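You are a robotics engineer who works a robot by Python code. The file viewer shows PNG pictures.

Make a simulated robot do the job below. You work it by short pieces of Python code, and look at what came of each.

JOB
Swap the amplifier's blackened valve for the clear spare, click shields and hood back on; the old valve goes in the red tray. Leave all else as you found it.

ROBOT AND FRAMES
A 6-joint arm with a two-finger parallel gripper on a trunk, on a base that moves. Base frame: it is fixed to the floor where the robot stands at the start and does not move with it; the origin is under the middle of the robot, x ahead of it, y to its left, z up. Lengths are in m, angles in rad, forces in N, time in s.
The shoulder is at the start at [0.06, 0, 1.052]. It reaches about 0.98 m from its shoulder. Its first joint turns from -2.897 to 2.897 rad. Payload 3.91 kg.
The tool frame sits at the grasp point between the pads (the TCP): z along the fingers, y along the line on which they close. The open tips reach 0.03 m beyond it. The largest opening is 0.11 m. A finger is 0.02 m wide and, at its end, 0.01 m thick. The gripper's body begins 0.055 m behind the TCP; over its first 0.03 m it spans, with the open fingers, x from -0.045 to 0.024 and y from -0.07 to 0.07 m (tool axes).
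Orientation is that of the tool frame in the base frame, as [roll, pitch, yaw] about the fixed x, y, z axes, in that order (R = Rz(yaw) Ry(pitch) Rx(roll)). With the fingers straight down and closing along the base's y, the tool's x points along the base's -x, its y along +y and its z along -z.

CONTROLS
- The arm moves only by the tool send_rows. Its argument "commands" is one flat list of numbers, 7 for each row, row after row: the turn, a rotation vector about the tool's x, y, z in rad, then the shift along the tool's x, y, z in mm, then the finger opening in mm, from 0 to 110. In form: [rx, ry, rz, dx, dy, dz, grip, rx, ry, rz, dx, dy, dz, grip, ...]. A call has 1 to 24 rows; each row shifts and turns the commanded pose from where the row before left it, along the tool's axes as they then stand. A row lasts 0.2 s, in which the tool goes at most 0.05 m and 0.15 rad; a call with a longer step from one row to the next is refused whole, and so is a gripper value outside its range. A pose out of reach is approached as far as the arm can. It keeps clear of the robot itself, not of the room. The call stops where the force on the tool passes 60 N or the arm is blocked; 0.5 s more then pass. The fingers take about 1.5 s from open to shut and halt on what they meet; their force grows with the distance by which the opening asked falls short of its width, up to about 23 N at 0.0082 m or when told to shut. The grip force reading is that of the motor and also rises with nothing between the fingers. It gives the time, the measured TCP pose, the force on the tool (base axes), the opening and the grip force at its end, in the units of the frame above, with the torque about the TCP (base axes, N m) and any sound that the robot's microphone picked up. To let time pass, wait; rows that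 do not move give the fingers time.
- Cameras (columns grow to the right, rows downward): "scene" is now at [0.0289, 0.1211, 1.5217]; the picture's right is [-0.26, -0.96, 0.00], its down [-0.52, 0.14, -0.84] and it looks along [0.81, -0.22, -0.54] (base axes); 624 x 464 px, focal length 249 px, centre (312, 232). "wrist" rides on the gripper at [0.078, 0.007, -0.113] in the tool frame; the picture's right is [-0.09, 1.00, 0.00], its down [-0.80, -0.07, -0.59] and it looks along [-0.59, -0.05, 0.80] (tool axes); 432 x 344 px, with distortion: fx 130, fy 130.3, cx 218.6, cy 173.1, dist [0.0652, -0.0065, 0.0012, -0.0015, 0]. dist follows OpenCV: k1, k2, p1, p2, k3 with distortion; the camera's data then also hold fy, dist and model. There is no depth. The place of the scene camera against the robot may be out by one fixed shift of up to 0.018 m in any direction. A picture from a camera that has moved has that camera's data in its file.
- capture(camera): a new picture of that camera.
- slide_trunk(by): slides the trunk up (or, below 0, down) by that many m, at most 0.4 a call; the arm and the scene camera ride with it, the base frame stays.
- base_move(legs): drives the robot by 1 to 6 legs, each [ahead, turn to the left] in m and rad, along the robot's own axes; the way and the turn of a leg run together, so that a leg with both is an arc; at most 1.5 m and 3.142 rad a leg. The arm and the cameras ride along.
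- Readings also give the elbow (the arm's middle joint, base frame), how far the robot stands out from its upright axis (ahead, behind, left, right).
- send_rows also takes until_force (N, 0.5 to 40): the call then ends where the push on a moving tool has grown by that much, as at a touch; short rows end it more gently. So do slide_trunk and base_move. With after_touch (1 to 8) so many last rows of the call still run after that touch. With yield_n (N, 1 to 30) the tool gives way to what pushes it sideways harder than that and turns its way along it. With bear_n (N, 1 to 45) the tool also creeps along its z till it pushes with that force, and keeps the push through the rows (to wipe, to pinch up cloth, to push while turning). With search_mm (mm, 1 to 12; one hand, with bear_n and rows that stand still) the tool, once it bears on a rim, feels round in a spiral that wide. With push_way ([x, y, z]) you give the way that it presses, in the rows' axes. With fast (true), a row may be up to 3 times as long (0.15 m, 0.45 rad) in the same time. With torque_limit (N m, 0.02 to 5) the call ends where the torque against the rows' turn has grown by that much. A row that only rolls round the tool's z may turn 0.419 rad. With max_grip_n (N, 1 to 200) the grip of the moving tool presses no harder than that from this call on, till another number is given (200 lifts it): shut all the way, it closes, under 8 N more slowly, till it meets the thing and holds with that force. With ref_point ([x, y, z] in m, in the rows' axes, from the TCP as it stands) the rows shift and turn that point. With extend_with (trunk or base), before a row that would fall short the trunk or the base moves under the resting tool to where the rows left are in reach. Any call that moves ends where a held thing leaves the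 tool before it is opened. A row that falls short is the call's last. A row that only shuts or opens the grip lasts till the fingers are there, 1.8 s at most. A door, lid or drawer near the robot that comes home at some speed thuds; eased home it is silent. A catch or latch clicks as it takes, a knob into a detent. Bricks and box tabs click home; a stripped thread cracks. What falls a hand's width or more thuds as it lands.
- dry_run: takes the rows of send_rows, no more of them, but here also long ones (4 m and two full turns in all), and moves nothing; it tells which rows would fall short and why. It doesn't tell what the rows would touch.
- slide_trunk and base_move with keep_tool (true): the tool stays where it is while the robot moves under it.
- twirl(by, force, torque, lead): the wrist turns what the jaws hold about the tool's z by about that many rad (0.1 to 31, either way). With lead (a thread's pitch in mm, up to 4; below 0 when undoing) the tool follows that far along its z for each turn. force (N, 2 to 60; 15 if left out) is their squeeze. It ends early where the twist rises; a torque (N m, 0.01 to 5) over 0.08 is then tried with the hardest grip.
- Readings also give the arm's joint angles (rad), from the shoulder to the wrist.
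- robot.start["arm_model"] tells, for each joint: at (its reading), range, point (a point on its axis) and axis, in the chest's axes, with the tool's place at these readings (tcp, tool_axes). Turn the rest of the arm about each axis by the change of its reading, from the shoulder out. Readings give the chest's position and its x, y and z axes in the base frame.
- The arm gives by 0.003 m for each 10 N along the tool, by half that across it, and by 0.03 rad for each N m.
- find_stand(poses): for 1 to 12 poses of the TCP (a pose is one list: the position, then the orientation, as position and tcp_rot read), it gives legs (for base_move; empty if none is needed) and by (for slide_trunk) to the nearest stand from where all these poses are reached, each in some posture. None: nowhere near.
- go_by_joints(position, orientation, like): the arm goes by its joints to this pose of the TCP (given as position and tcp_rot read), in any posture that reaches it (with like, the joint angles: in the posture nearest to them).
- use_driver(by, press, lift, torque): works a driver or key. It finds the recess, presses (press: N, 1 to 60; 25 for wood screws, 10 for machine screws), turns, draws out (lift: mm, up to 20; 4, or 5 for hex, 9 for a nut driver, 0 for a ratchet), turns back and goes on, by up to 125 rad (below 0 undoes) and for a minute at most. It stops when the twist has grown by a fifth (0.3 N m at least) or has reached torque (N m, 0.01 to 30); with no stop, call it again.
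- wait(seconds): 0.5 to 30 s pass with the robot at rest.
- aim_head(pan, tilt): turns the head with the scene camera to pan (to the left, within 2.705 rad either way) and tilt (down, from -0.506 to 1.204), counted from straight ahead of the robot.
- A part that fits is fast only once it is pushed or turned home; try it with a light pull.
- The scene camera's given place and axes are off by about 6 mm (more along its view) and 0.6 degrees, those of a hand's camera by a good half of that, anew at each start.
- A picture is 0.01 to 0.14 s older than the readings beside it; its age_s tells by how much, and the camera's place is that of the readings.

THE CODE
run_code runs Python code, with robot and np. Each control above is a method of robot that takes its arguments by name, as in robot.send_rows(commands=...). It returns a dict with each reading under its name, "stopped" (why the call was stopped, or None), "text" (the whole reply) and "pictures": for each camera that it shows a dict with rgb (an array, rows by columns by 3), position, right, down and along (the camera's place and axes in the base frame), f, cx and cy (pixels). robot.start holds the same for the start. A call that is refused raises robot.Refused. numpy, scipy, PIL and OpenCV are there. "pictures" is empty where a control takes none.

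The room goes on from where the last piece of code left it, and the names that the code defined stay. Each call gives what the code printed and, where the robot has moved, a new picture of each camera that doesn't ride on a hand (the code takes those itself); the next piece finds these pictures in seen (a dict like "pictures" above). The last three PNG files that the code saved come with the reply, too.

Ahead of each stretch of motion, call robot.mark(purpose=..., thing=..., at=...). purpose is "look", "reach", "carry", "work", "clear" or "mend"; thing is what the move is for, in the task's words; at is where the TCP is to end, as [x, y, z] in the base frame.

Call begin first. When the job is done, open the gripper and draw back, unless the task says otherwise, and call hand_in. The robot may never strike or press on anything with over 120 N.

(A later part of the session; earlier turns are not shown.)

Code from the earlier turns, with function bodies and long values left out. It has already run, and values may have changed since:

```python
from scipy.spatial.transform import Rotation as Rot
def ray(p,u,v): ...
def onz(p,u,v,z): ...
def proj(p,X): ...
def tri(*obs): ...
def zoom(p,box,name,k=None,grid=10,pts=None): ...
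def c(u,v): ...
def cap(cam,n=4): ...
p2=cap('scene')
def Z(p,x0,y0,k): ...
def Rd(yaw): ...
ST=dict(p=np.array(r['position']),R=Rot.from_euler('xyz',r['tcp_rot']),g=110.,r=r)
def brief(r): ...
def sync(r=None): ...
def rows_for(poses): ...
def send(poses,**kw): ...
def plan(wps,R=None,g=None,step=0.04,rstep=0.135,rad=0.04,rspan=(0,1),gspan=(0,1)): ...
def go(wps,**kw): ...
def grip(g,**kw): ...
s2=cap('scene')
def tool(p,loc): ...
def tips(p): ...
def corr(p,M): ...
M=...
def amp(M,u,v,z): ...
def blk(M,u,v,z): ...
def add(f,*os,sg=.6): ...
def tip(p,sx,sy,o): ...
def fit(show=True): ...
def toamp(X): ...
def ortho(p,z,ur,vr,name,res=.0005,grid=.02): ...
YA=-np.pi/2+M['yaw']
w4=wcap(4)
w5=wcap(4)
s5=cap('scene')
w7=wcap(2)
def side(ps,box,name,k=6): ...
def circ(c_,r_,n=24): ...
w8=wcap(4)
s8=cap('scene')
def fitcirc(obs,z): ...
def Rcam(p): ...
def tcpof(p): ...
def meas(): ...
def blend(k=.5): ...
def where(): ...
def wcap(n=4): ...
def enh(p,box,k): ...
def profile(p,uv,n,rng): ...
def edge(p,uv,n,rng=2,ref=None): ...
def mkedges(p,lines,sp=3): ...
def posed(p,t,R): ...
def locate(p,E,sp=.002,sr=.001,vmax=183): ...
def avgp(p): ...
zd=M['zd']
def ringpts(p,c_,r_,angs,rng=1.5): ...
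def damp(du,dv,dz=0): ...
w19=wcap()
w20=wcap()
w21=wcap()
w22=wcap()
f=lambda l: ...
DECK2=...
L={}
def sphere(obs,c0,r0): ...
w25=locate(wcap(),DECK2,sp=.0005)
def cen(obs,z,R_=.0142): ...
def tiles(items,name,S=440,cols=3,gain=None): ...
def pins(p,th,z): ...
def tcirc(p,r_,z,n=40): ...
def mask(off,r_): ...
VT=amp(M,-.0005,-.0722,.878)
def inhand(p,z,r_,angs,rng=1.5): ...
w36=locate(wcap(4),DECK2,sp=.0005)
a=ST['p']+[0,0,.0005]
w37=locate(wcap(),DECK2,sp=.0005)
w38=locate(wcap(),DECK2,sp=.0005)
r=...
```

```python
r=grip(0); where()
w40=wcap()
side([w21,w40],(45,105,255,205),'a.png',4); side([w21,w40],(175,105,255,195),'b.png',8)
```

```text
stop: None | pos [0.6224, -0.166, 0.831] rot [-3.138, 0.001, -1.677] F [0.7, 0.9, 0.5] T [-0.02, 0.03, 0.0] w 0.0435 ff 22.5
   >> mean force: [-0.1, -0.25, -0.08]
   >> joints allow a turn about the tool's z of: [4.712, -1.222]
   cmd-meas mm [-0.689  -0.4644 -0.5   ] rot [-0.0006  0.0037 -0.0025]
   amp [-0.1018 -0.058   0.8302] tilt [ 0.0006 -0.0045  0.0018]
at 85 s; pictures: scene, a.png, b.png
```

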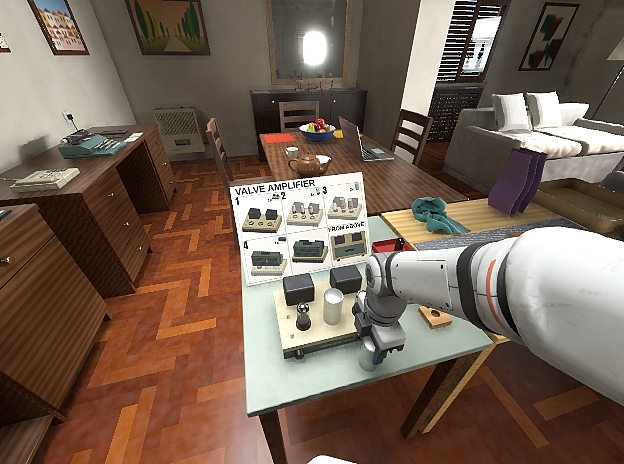

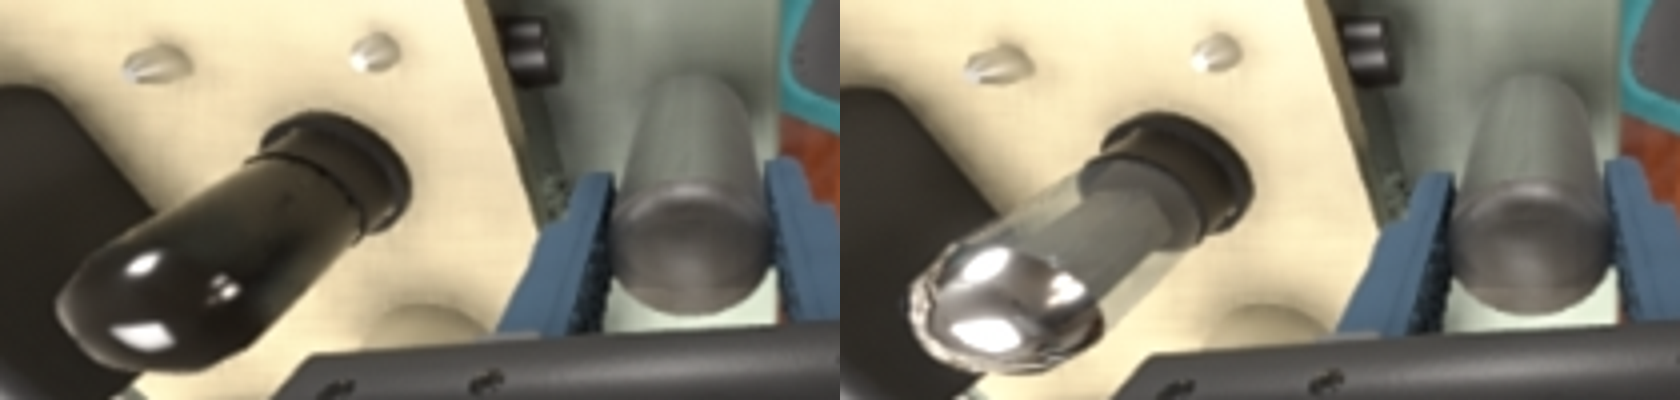

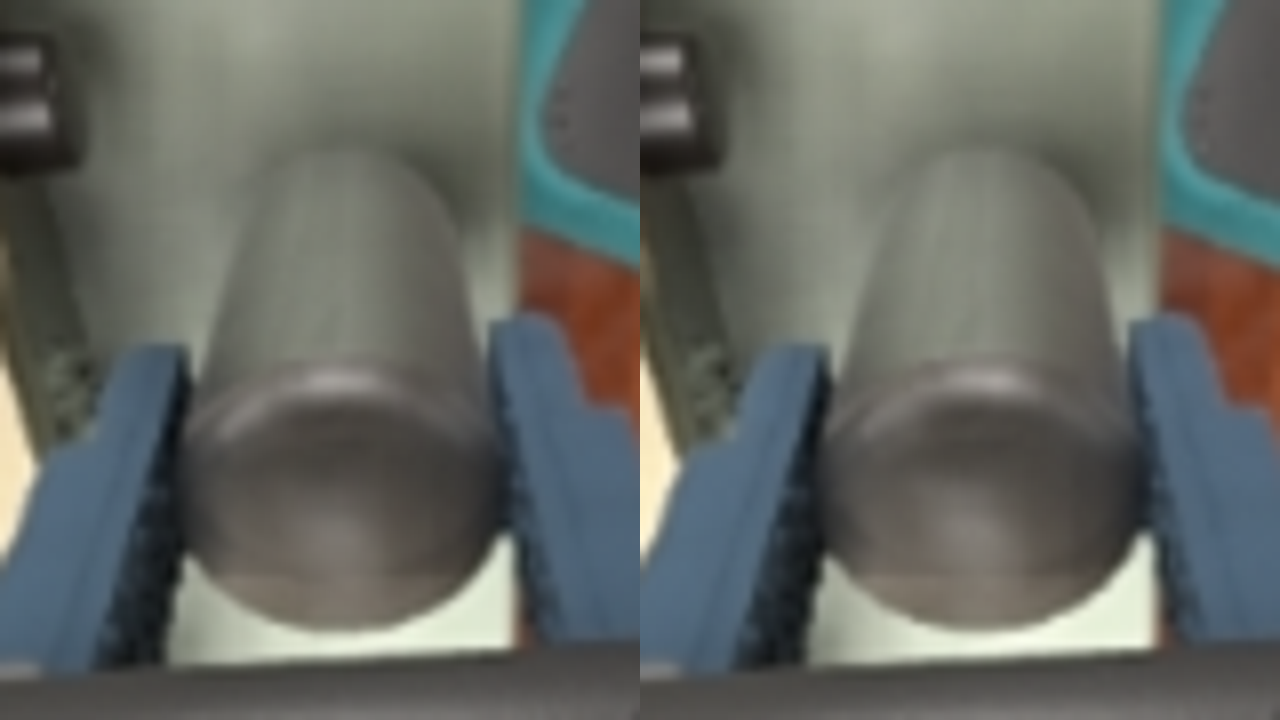

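```python
SR=amp(M,-.0005,-.0726,.8803)
robot.mark(purpose="carry",thing="right shield",at=list(SR))
blend(.4)
r=go([[*ST['p'][:2],1.0],[*SR[:2],1.0],[*SR[:2],.893]],R=Rd(YA),rad=.028,step=.03); where()
w41=locate(wcap(8),DECK2,sp=.0005); print(toamp(w41['tcp']),'bottom',toamp(tool(w41,[0,0,.083])),'ref',toamp(tool(L['w19'],[0,0,.083])))
for n,p in dict(w19=w19,w20=w20,w41=w41).items(): print(n,inhand(p,.083,.022,np.linspace(-1.4,1.4,25)),inhand(p,.002,.022,np.linspace(2.0,4.28,25)))
side([w19,w41],(175,100,260,195),'a.png',8)
```

```text
stop: None | pos [0.7205, -0.1924, 0.894] rot [-3.138, 0.001, -1.677] F [-0.6, 0.0, -1.0] T [0.0, 0.01, 0.0] w 0.0435 ff 23.1
   >> joints allow a turn about the tool's z of: [4.712, -1.222]
   cmd-meas mm [ 0.6318  1.3857 -1.    ] rot [-0.0006  0.0037 -0.0025]
   amp [-0.0007 -0.0732  0.8935] tilt [ 0.0011 -0.005   0.0012]
   located n 66 rms px 0.14 d mm [-0.4176 -0.5292  0.4965] sd [0.1397 0.1259 0.3094]
[-0.0011 -0.0738  0.894 ] bottom [-0.0007 -0.0736  0.811 ] ref [ 0.0001 -0.0727  0.7975]
w19 (array([-0.1947, -0.4094]), 23, np.float64(0.5781905595927006)) (array([-1.8239, -0.61  ]), 25, np.float64(0.15311465680296543))
w20 (array([-0.6167, -0.3544]), 22, np.float64(0.5003711768849902)) (array([-1.8471, -0.6144]), 24, np.float64(0.4406870476525484))
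w41 (array([-0.3866, -0.4039]), 24, np.float64(0.3669175869295306)) (array([-1.4796, -0.6512]), 22, np.float64(0.18483338981946593))
at 89 s; pictures: scene, a.png
```

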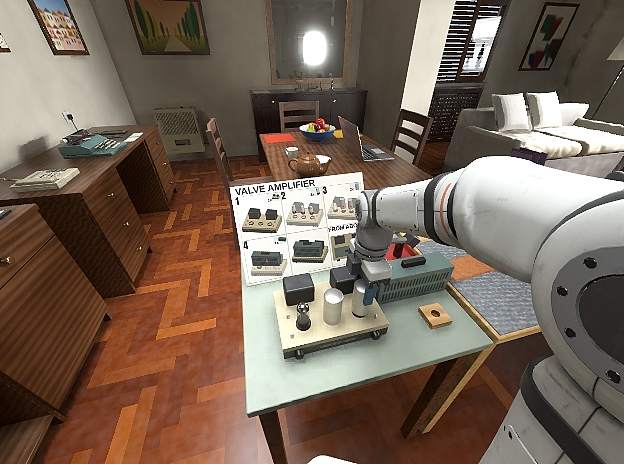

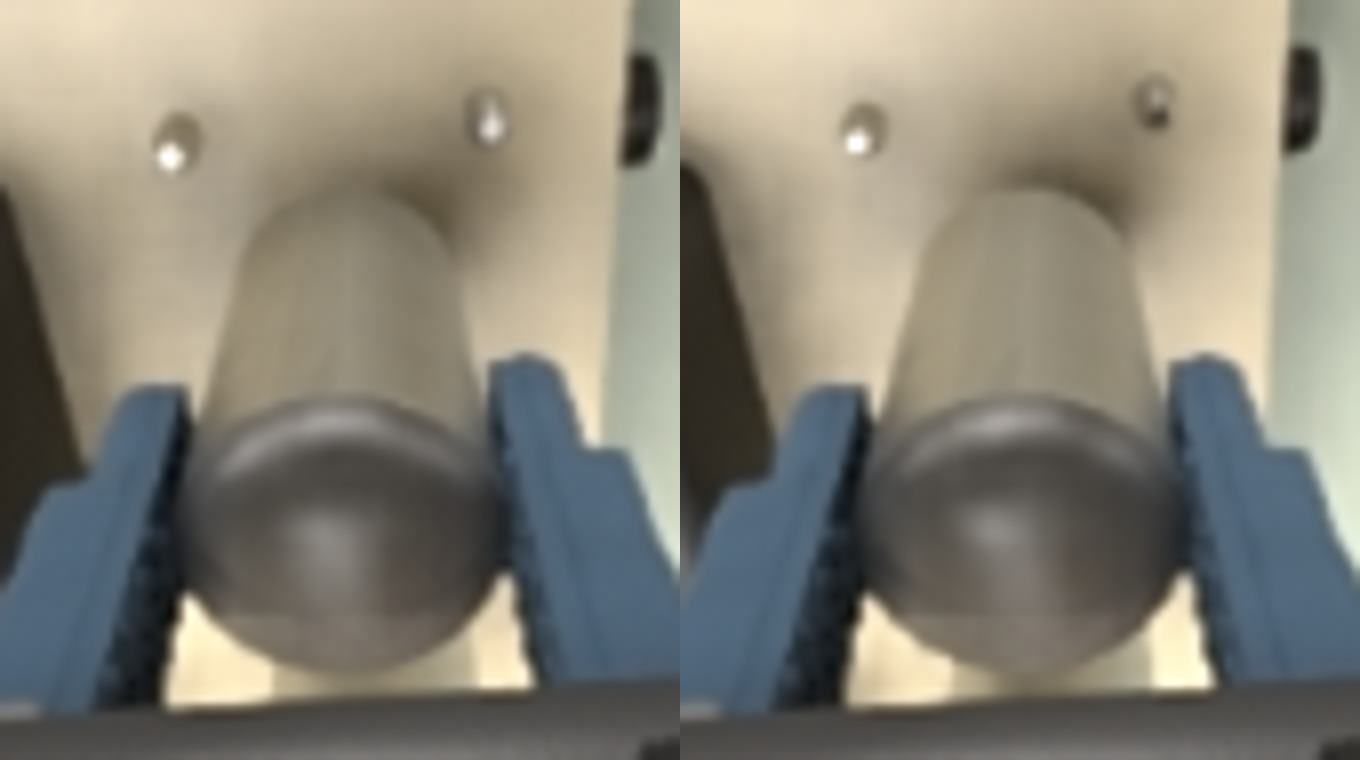

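```python
ST['p']=w41['tcp'].copy()
robot.mark(purpose="work",thing="right shield",at=list(SR))
a=ST['p']+damp(.0005,.001,-.002)
r=send([(a,ST['R'],0)]+[([*a[:2],z],ST['R'],0) for z in np.linspace(a[2]-.002,.8755,9)],until_force=16); where()
w42=locate(wcap(4),DECK2,sp=.0005); print(toamp(w42['tcp']),'bottom',toamp(tool(w42,[0,0,.083])))
side([w19,w42],(175,100,260,195),'a.png',8)
```

```text
stop: None | pos [0.7208, -0.1919, 0.8818] rot [-3.14, 0.0, -1.677] F [-2.0, -3.3, 13.3] T [0.01, 0.16, -0.01] w 0.0435 ff 22.5
   >> joints allow a turn about the tool's z of: [4.712, -1.222]
   >> heard: snap
   cmd-meas mm [ 0.2151  0.7279 -6.3   ] rot [ 0.0002  0.0016 -0.0025]
   amp [-0.     -0.0735  0.8809] tilt [-0.0001 -0.0031  0.0011]
   located n 66 rms px 0.13 d mm [-0.3885  0.7672 -0.3761] sd [0.1271 0.1149 0.2606]
[-0.0005 -0.0728  0.8806] bottom [-0.0003 -0.0728  0.7976]
at 91 s; pictures: scene, a.png
```

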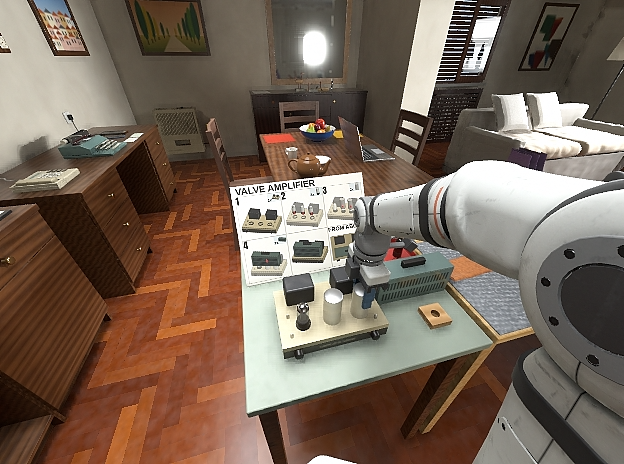

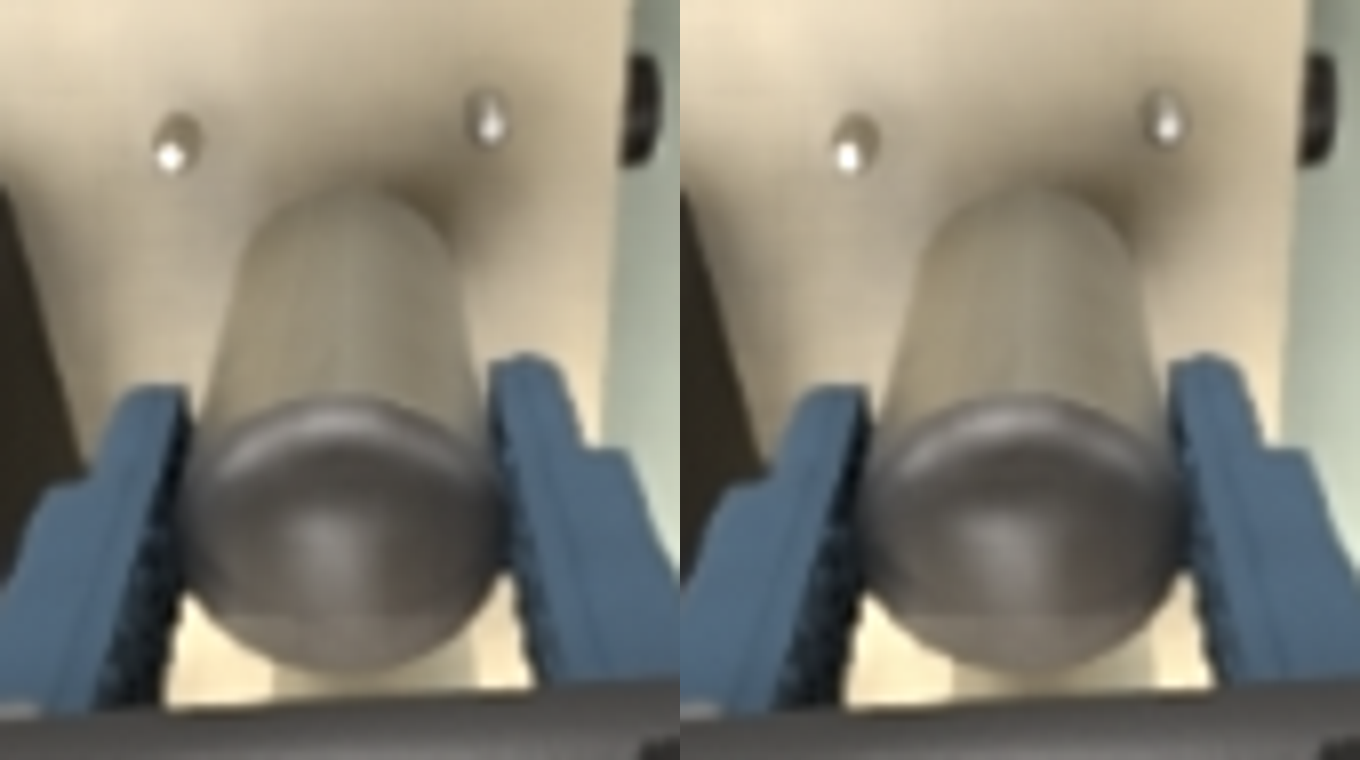

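```python
a=ST['p']+[-.0002,-.0004,0]
r=send([(a+[0,0,z],ST['R'],0) for z in (.0025,.005,.0061,.0061,.0061)]); where()
w43=locate(wcap(),DECK2,sp=.0005); print(toamp(w43['tcp']))
```

```text
stop: None | pos [0.7208, -0.1919, 0.8818] rot [-3.14, -0.001, -1.679] F [-2.1, -2.2, -2.3] T [0.01, 0.0, 0.02] w 0.0435 ff 22.4
   >> mean force: [-1.68, -3.62, -1.94]
   >> joints allow a turn about the tool's z of: [4.712, -1.222]
   cmd-meas mm [ 0.0151  0.3279 -0.2   ] rot [ 0.0012  0.0015 -0.0005]
   amp [-0.     -0.0735  0.8809] tilt [-0.0006 -0.003  -0.    ]
   located n 66 rms px 0.13 d mm [-0.3753  0.8487 -0.3105] sd [0.1256 0.115  0.2557]
[-0.0005 -0.0727  0.8806]
at 92 s; pictures: scene
```

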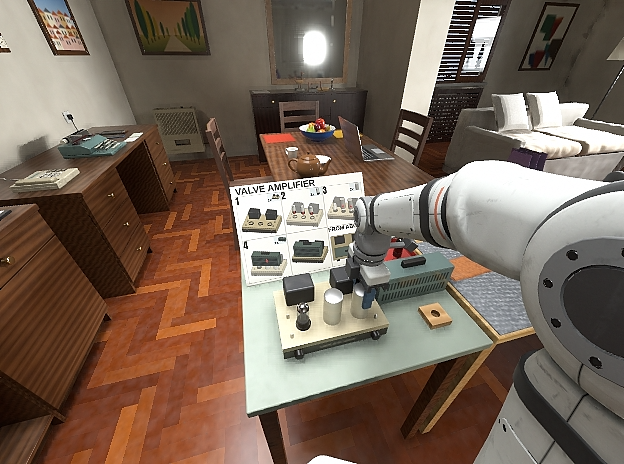

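```python
robot.mark(purpose="clear",thing="right shield",at=[*SR[:2],.93])
r=grip(62)
w44=locate(wcap(),DECK2,sp=.0005); print(toamp(w44['tcp']))
if 'pop' not in r['text']:
    ST['p']=w44['tcp'].copy()
    G=np.array([.7742,-.3835,.8802])
    robot.mark(purpose="reach",thing="hood",at=list(G))
    r=go([[*ST['p'][:2],.94],[*G[:2],.935],G],R=Rd(YA),g=40,gspan=(.3,.7),rad=.035,step=.035); where()
    w45=wcap(); s45=cap('scene')
    side([w8,w45],(130,0,300,195),'a.png',4); side([s8,s45],(275,240,460,365),'b.png',4)
```

```text
stop: None | pos [0.7207, -0.1908, 0.8807] rot [-3.14, 0.0, -1.677] F [-0.5, 0.0, -0.1] T [-0.02, -0.02, 0.02] w 0.0625 ff 0.1
   >> mean force: [-0.79, -0.99, -1.07]
   >> joints allow a turn about the tool's z of: [4.712, -1.222]
   cmd-meas mm [ 0.1151 -0.7721  0.9   ] rot [ 0.0002  0.0016 -0.0025]
   located n 66 rms px 0.15 d mm [0.702  0.4271 0.3597] sd [0.1287 0.1144 0.2521]
[-0.0003 -0.0718  0.8814]
stop: None | pos [0.7733, -0.3827, 0.8802] rot [3.142, -0.002, -1.678] F [-0.2, -0.2, -0.5] T [-0.03, -0.01, -0.02] w 0.0404 ff 0.0
   >> joints allow a turn about the tool's z of: [5.061, -0.873]
   cmd-meas mm [ 0.9 -0.8  0. ] rot [ 0.002   0.0002 -0.0015]
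   amp [ 0.0724 -0.2573  0.8801] tilt [-0.0011 -0.0008  0.0019]
at 95 s; pictures: scene, a.png, b.png
```

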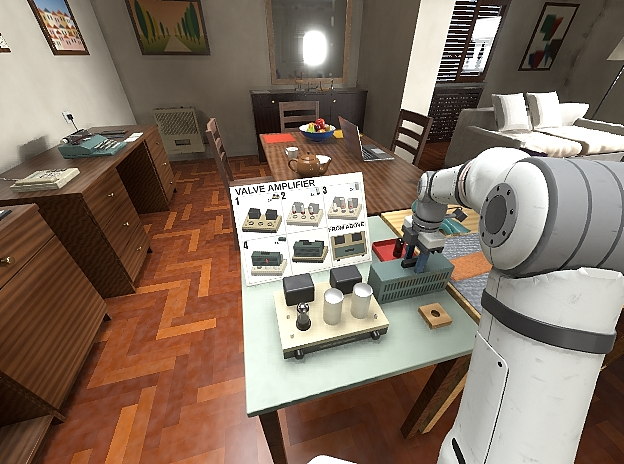

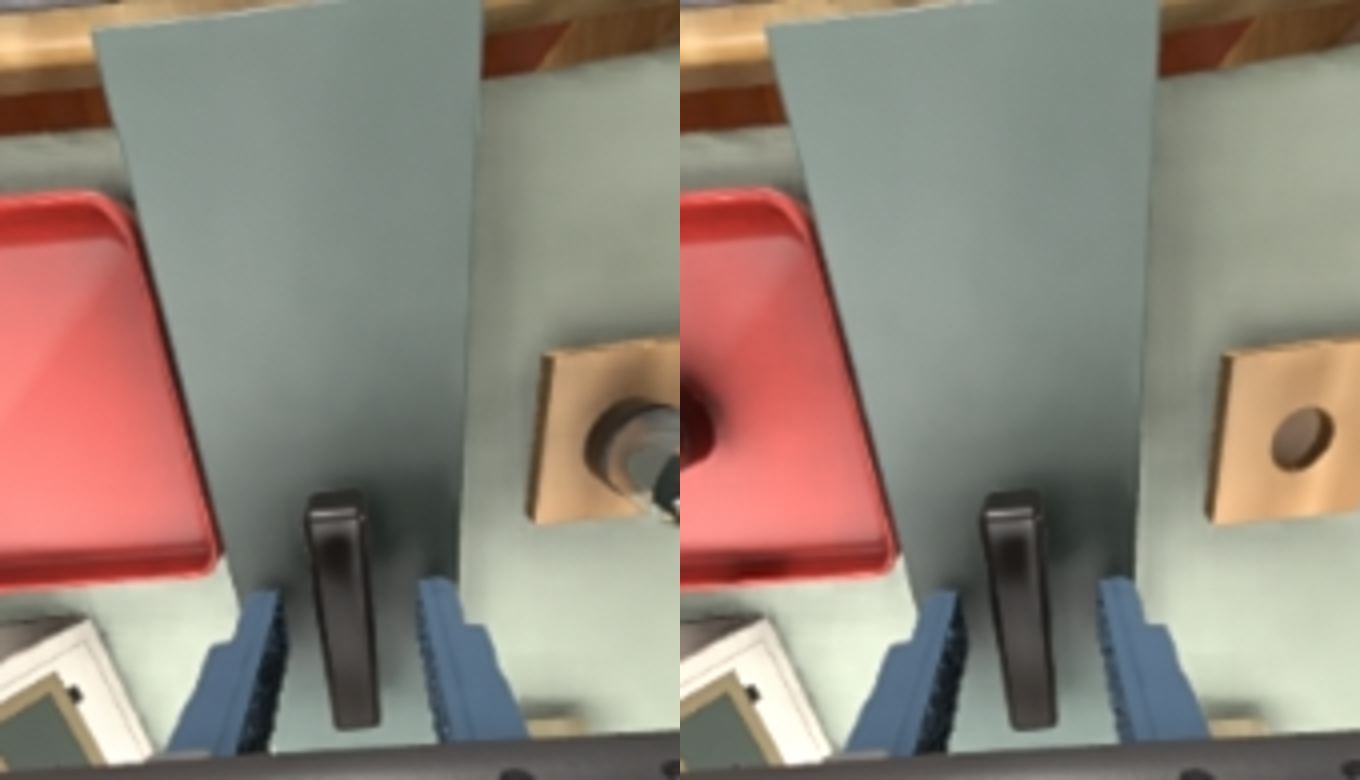

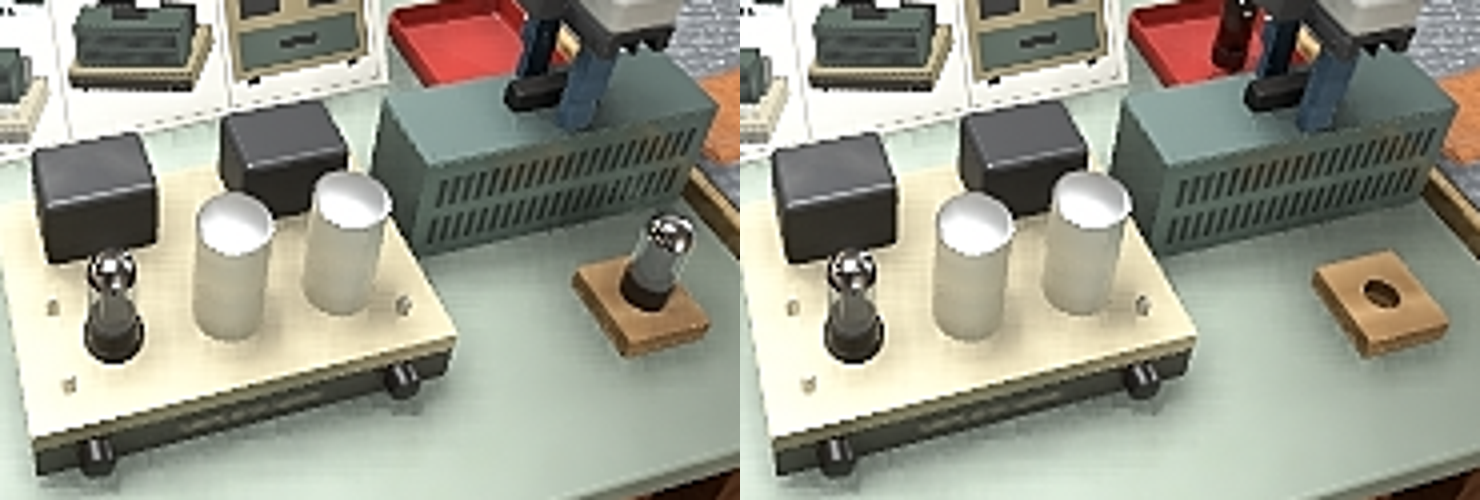

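```python
r=grip(0); where()
w46=wcap()
dif=np.abs(w46['rgb'][118:186,204:228].astype(float)-w7['rgb'][118:186,204:228]).mean(); print('grip diff',dif)
if abs(r['gripper_width']-.0155)<.001 and dif<10:
    H=np.array([.7288,-.1183,.9302])
    robot.mark(purpose="carry",thing="hood",at=list(H))
    blend(.4)
    r=go([[*ST['p'][:2],1.062],[*H[:2],1.062],[*H[:2],.948]],R=Rot.from_rotvec([.002,0,0])*Rd(YA),rad=.028,step=.032); where()
    w47=wcap(8); s47=cap('scene')
    side([w5,w47],(100,0,280,195),'a.png',4); side([s5,s47],(272,255,392,362),'b.png',6)
```

```text
stop: None | pos [0.7727, -0.3831, 0.883] rot [-3.14, -0.002, -1.678] F [0.6, 0.0, 0.2] T [-0.04, -0.03, -0.03] w 0.0158 ff 23.2
   >> mean force: [0.45, 0.16, -0.06]
   >> joints allow a turn about the tool's z of: [5.061, -0.873]
   cmd-meas mm [ 1.5 -0.4 -2.8] rot [ 0.0022  0.0014 -0.0015]
   amp [ 0.0718 -0.2579  0.8821] tilt [-0.0016 -0.0013  0.0012]
grip diff 6.350694444444445
stop: None | pos [0.7302, -0.1181, 0.9474] rot [3.142, -0.002, -1.678] F [0.4, 0.2, -2.0] T [0.01, 0.0, 0.01] w 0.0157 ff 23.3
   >> joints allow a turn about the tool's z of: [4.538, -1.396]
   cmd-meas mm [-1.4 -0.2  0.6] rot [ 0.004   0.0002 -0.0015]
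   amp [0.0004 0.0017 0.9477] tilt [-0.0013 -0.0015  0.0006]
at 101 s; pictures: scene, a.png, b.png
```

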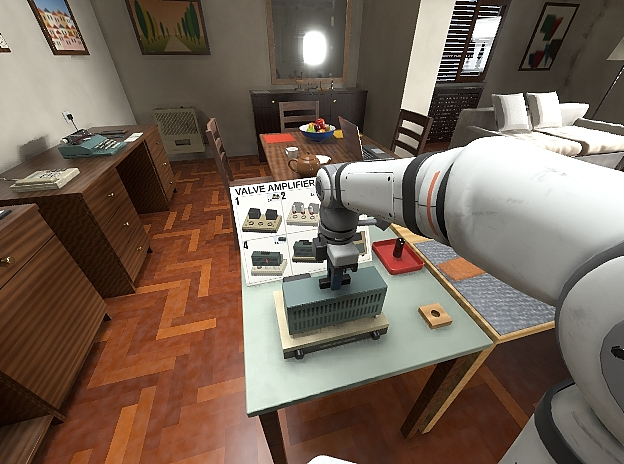

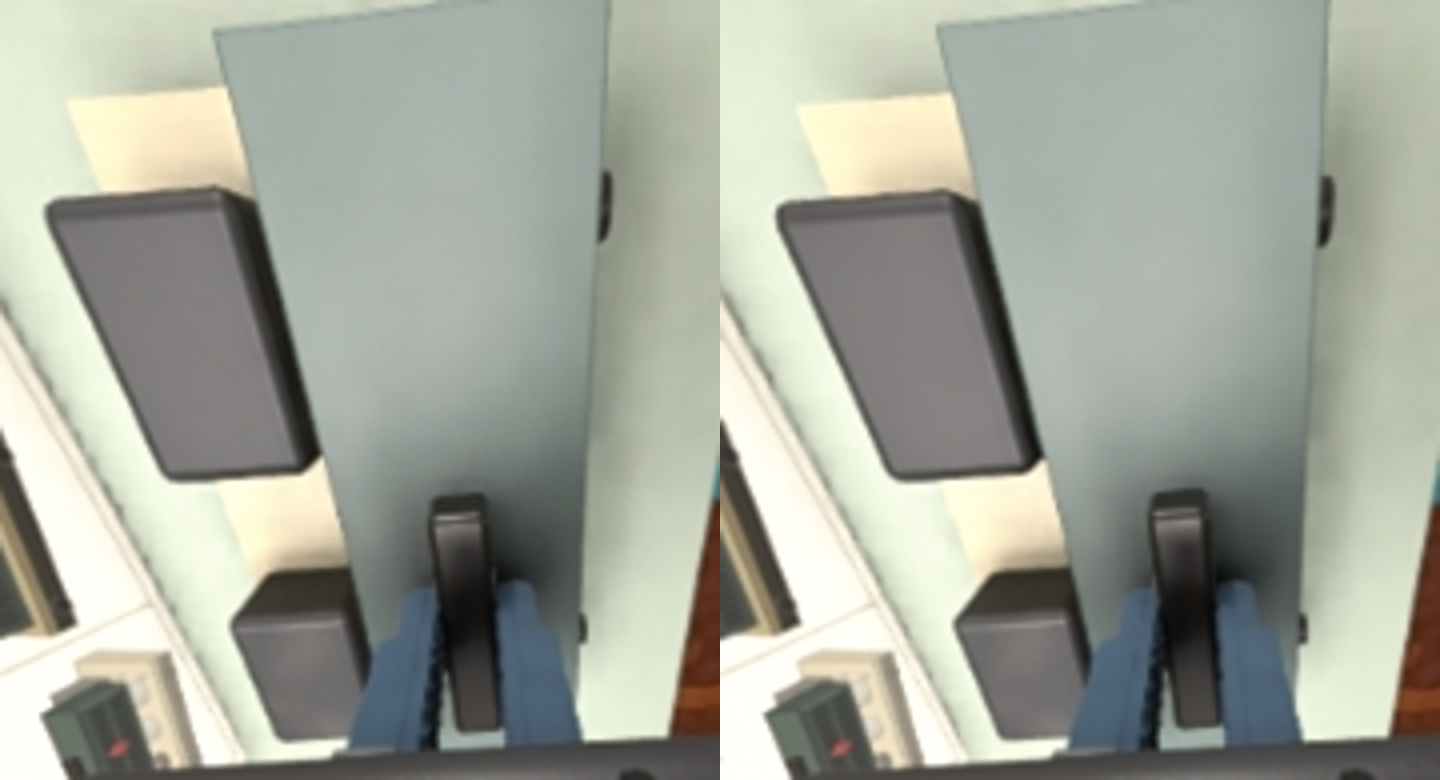

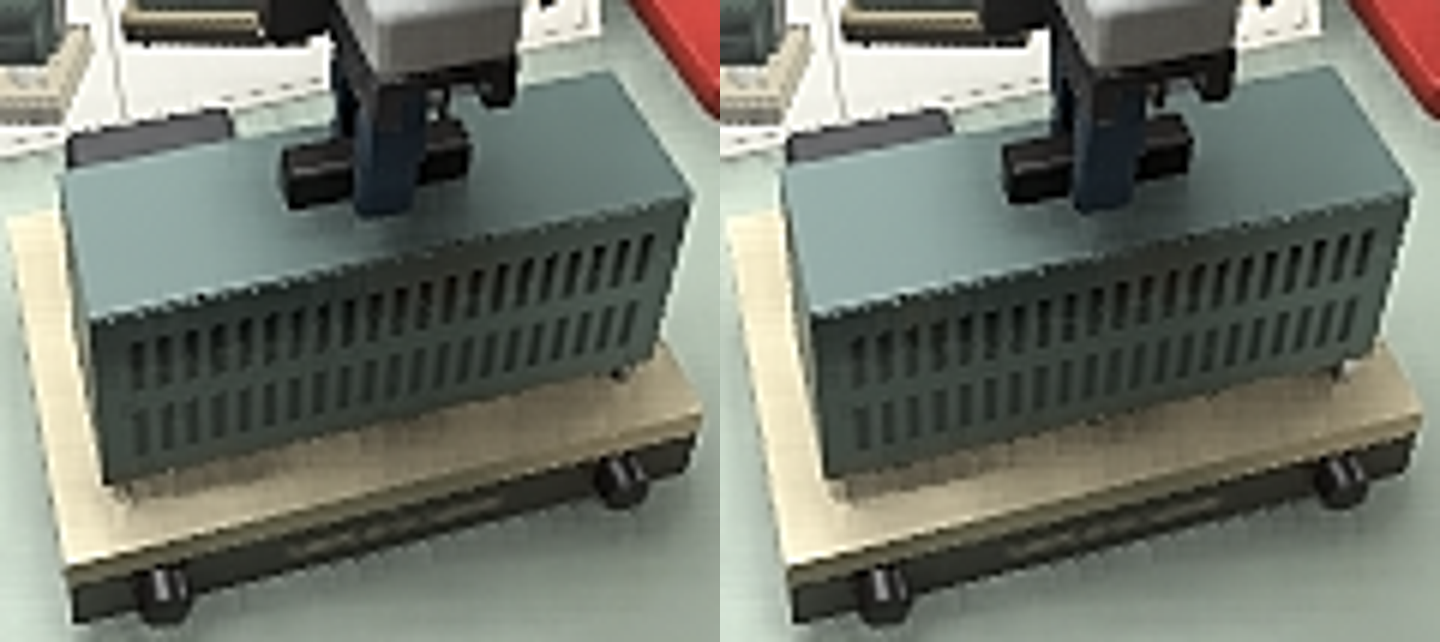

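```python
f=lambda l:[(100+u/4-.5,v/4-.5) for u,v in l]
w5a=avgp(w5);w4a=avgp(w4)
TRF=mkedges(w5a,[(zd,f([(80,99),(215,88)])),(.855,f([(65,198),(205,187)])),(.855,f([(52,228),(158,468)])),(.855,f([(178,481),(295,474)])),(zd,f([(275,571),(345,567)])),(.855,f([(236,640),(272,732)])),(.855,f([(285,741),(340,738)]))],sp=2)
HD=mkedges(w5a,[(.912,f([(230,28),(430,5)])),(.912,f([(217,45),(228,85)])),(.912,f([(233,105),(250,180)])),(.912,f([(326,480),(346,555)])),(.912,f([(610,20),(604,160)])),(.912,f([(597,260),(589,430),(582,600)])),(.9325,f([(463,732),(494,730)]))],sp=2)
out={}
for n,p in dict(w4=w4a,w5=w5a,w47=w47).items():
    q=locate(p,TRF,sp=.001); 
    p2_=posed(p,w5a['tcp'],Rot.from_euler('xyz',w5a['rot'])); h=locate(p2_,HD,sp=.002,sr=.004,vmax=186)
    Rq=Rot.from_euler('xyz',q['rot']);Rh=Rot.from_euler('xyz',h['rot'])
    b5=tool(w5a,[0,0,.133])
    b=q['tcp']+(Rq*Rh.inv()).apply(b5-h['tcp']); out[n]=q
    print(n,'tcp',toamp(q['tcp']),'hood bottom',toamp(b),'hood rot',(Rq*Rh.inv()).as_rotvec(),'naive',toamp(tool(q,[0,0,.133])))
```

```text
located n 102 rms px 0.12 d mm [ 0.7289 -0.5453  0.5249] sd [0.1726 0.1042 0.224 ]
   located n 104 rms px 0.09 d mm [-0.0221 -0.1055  0.0017] sd [0.1765 0.1179 0.1739]
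w4 tcp [-0.0004  0.0004  0.9308] hood bottom [-0.0003  0.0012  0.7978] hood rot [-0.0013  0.0007  0.001 ] naive [-0.0003  0.0013  0.7978]
   located n 104 rms px 0.00 d mm [0. 0. 0.] sd [0.1688 0.1072 0.2191]
   located n 104 rms px 0.00 d mm [0. 0. 0.] sd [0.1753 0.1089 0.1698]
w5 tcp [0.0003 0.0004 0.9467] hood bottom [0.0004 0.0013 0.8137] hood rot [0. 0. 0.] naive [0.0004 0.0013 0.8137]
   located n 104 rms px 0.12 d mm [ 0.7798 -1.2534  0.5717] sd [0.1793 0.1284 0.2389]
   located n 99 rms px 0.14 d mm [0.1038 1.0284 0.9012] sd [0.1849 0.1528 0.2204]
w47 tcp [0.0013 0.0005 0.9482] hood bottom [0.0015 0.0003 0.8143] hood rot [-0.0002 -0.0003  0.0002] naive [0.0015 0.0004 0.8152]
at 101 s; pictures: none, as the robot has not moved
```

```python
ST['p']=out['w47']['tcp'].copy()
a=ST['p']+damp(-.0017,.0009,-.001)
robot.mark(purpose="work",thing="hood",at=[*a[:2],.9317])
r=send([(a,ST['R'],0)]+[([*a[:2],z],ST['R'],0) for z in np.linspace(a[2]-.002,.9255,10)],until_force=22); where()
def hoodpose(p):
    q=locate(p,TRF,sp=.001); h=locate(posed(p,w5a['tcp'],Rot.from_euler('xyz',w5a['rot'])),HD,sp=.002,sr=.004,vmax=186)
    Rq=Rot.from_euler('xyz',q['rot']);Rh=Rot.from_euler('xyz',h['rot'])
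    print('tcp',toamp(q['tcp']),'hood bottom',toamp(q['tcp']+(Rq*Rh.inv()).apply(tool(w5a,[0,0,.133])-h['tcp'])),'hood rot',(Rq*Rh.inv()).as_rotvec())
w48=wcap(); hoodpose(w48); s48=cap('scene')
side([w4,w48],(90,0,270,195),'a.png',4); side([s2,s48],(272,255,392,362),'b.png',6)
```

```text
stop: None | pos [0.7275, -0.1164, 0.9306] rot [-3.137, -0.002, -1.678] F [3.3, 2.1, 12.9] T [0.11, 0.07, 0.01] w 0.0157 ff 23.3
   >> joints allow a turn about the tool's z of: [4.538, -1.396]
   >> heard: snap
   cmd-meas mm [ 1.786  -1.0752 -5.1   ] rot [ 0.0045  0.0044 -0.0015]
   amp [-0.0018  0.0028  0.9301] tilt [-0.0021 -0.0051  0.0014]
   located n 102 rms px 0.12 d mm [ 0.9319 -1.5683  1.2191] sd [0.176  0.1224 0.2343]
   located n 100 rms px 0.13 d mm [0.1766 0.8075 0.9868] sd [0.1829 0.1409 0.2034]
tcp [-0.0007  0.0014  0.9313] hood bottom [-0.0001  0.001   0.7974] hood rot [-0.0032 -0.0039  0.0013]
at 103 s; pictures: scene, a.png, b.png
```

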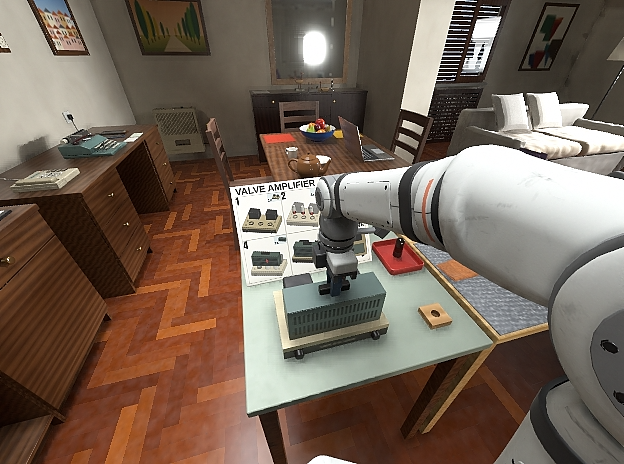

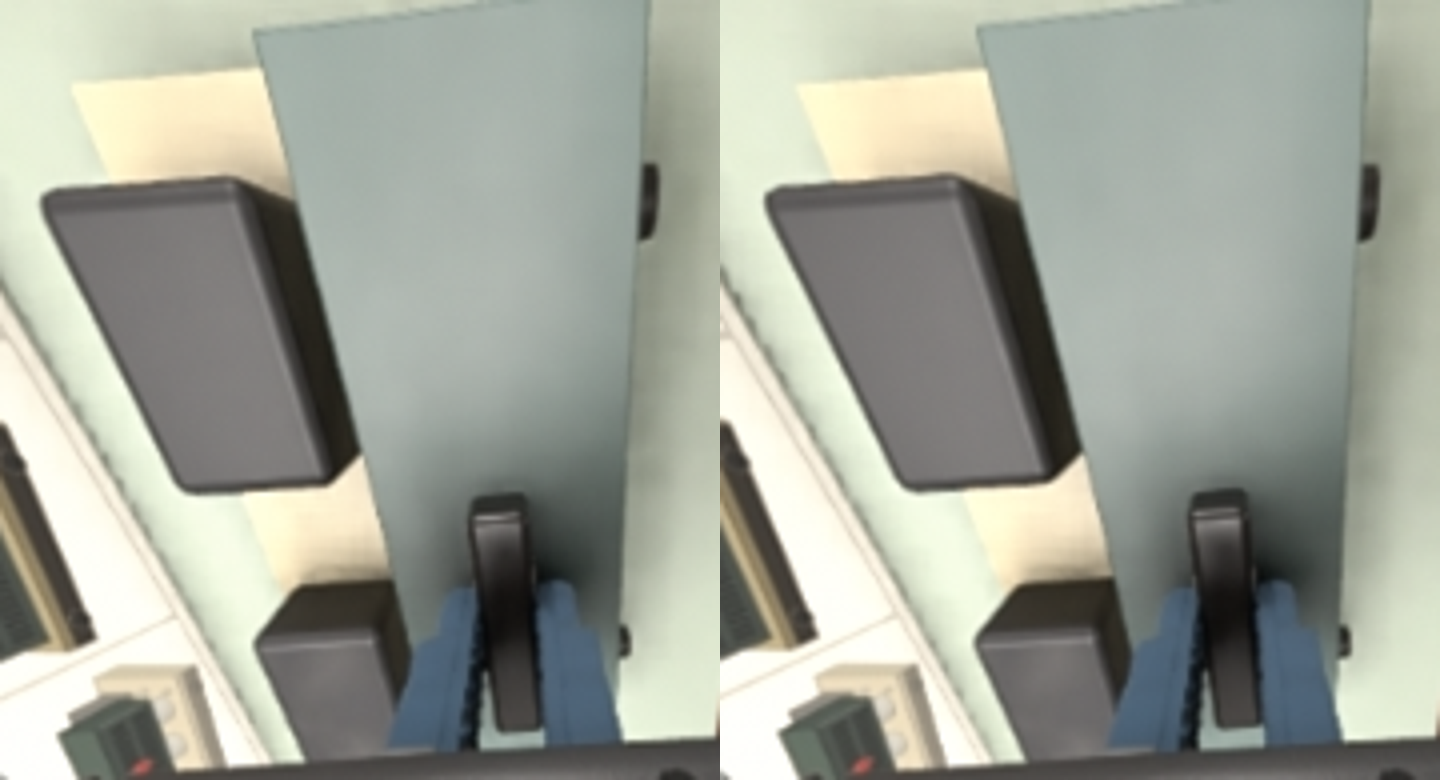

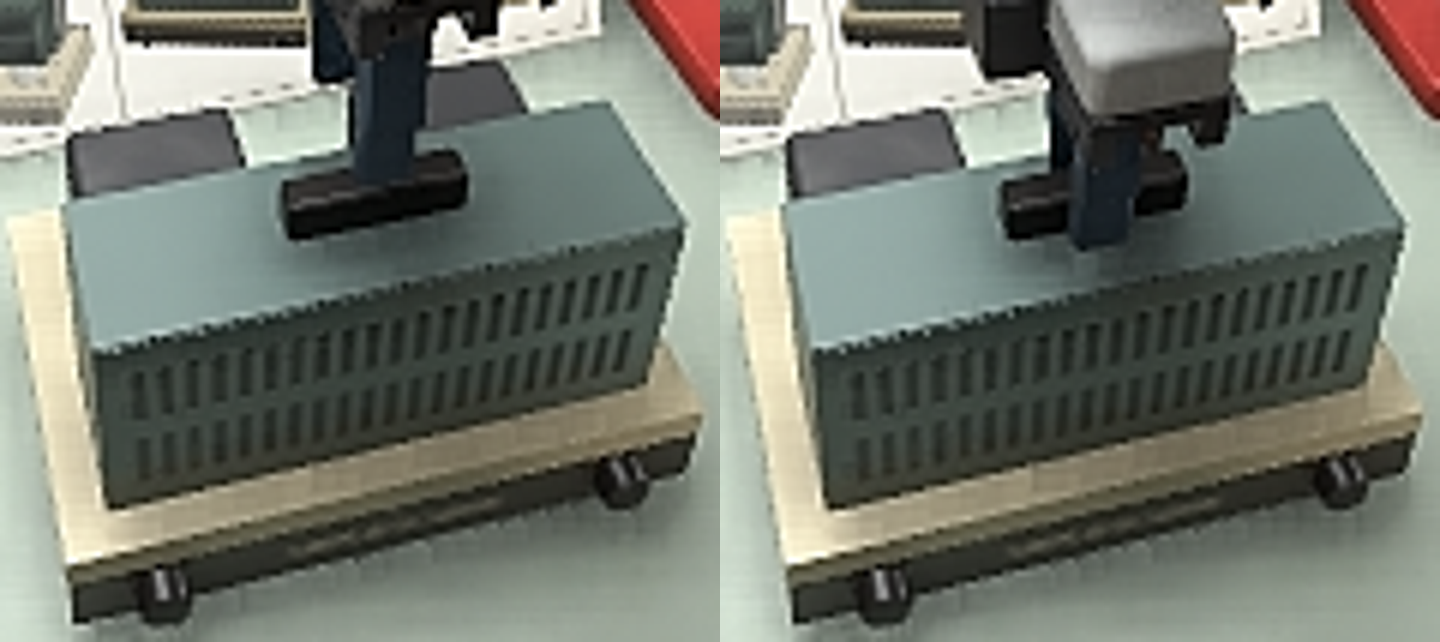

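```python
a=ST['p']+[.0004,.0003,0]
r=send([(a+[0,0,z],ST['R'],0) for z in (.003,.0055,.0068,.0068,.0068)]); where()
w49=wcap(); hoodpose(w49)
```

```text
stop: None | pos [0.7277, -0.1164, 0.9306] rot [-3.138, -0.002, -1.678] F [3.5, 1.6, -4.8] T [0.08, -0.09, 0.03] w 0.0157 ff 22.9
   >> mean force: [3.81, 2.06, -3.07]
   >> joints allow a turn about the tool's z of: [4.538, -1.396]
   cmd-meas mm [ 1.986  -0.7752  1.7   ] rot [ 0.0044  0.0034 -0.0015]
   amp [-0.0016  0.0028  0.9301] tilt [-0.0018 -0.0039  0.0015]
   located n 102 rms px 0.12 d mm [ 0.9851 -1.5876  1.1581] sd [0.175  0.1216 0.2344]
   located n 100 rms px 0.13 d mm [0.1559 0.818  0.9954] sd [0.1825 0.1403 0.1992]
tcp [-0.0004  0.0013  0.9313] hood bottom [0.     0.001  0.7973] hood rot [-0.0028 -0.0025  0.0008]
at 104 s; pictures: scene
```

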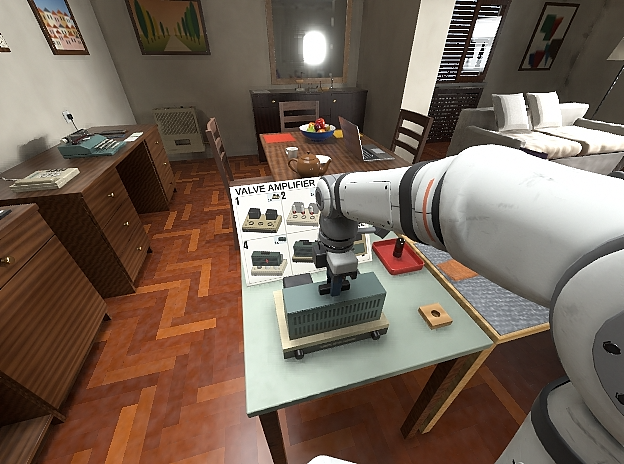

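```python
E=np.array([.62,-.22,1.07])
robot.mark(purpose="clear",thing="hood",at=list(E))
r=grip(45)
if 'pop' not in r['text']:
    r=go([[*ST['p'][:2],1.01],E],g=80,gspan=(.2,.9),rad=.05)
    sE=cap('scene')
    side([p2,sE],(225,165,500,420),'a.png',3); side([p2,sE],(270,230,460,365),'b.png',4)
```

```text
stop: None | pos [0.7278, -0.1164, 0.9304] rot [-3.141, -0.001, -1.679] F [-0.3, -0.3, 0.0] T [0.0, -0.02, 0.04] w 0.0449 ff 0.0
   >> mean force: [-0.38, -0.13, -0.78]
   >> joints allow a turn about the tool's z of: [4.363, -1.396]
   cmd-meas mm [ 1.886  -0.7752  1.9   ] rot [ 0.0031  0.0005 -0.0005]
stop: None | pos [0.6173, -0.2223, 1.0703] rot [-3.137, 0.01, -1.677] F [-0.4, 0.4, 0.4] T [0.01, -0.02, -0.02] w 0.0798 ff 0.1
   >> joints allow a turn about the tool's z of: [4.887, -1.047]
   cmd-meas mm [ 2.7  2.3 -0.3] rot [-0.0074  0.0056 -0.0025]
at 108 s; pictures: scene, a.png, b.png
```

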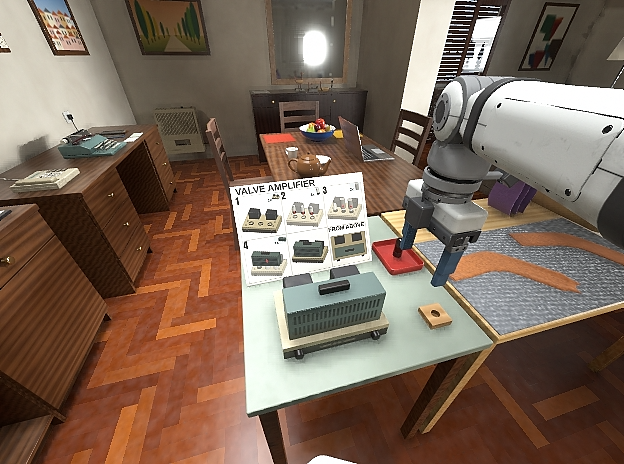

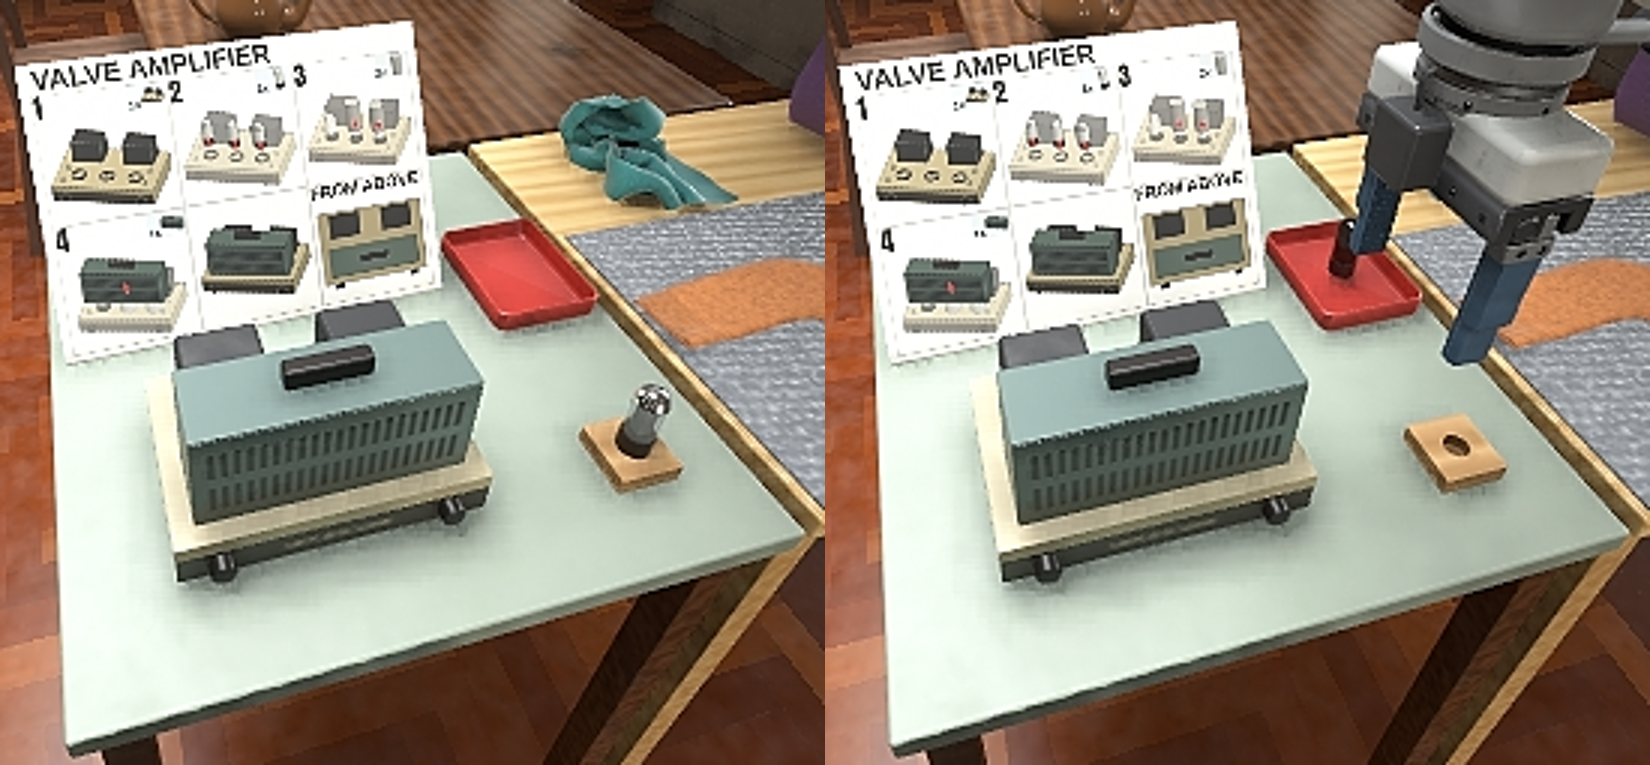

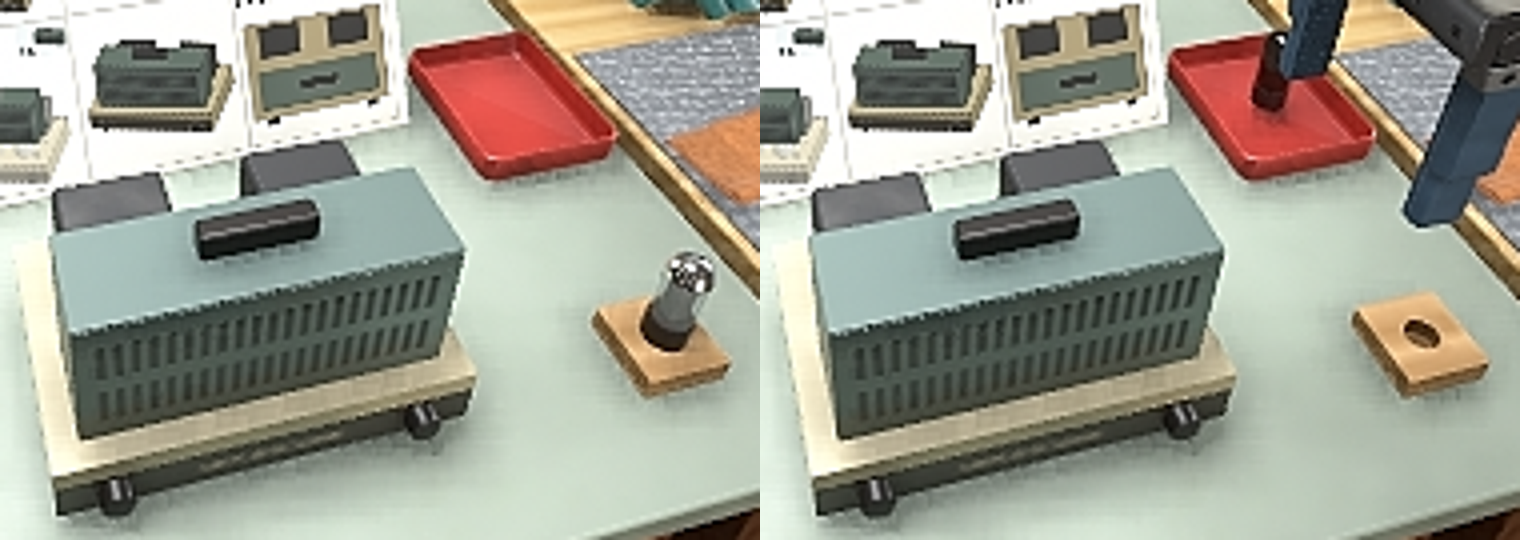

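Request:
hand_in()

```text
Handed in.
```

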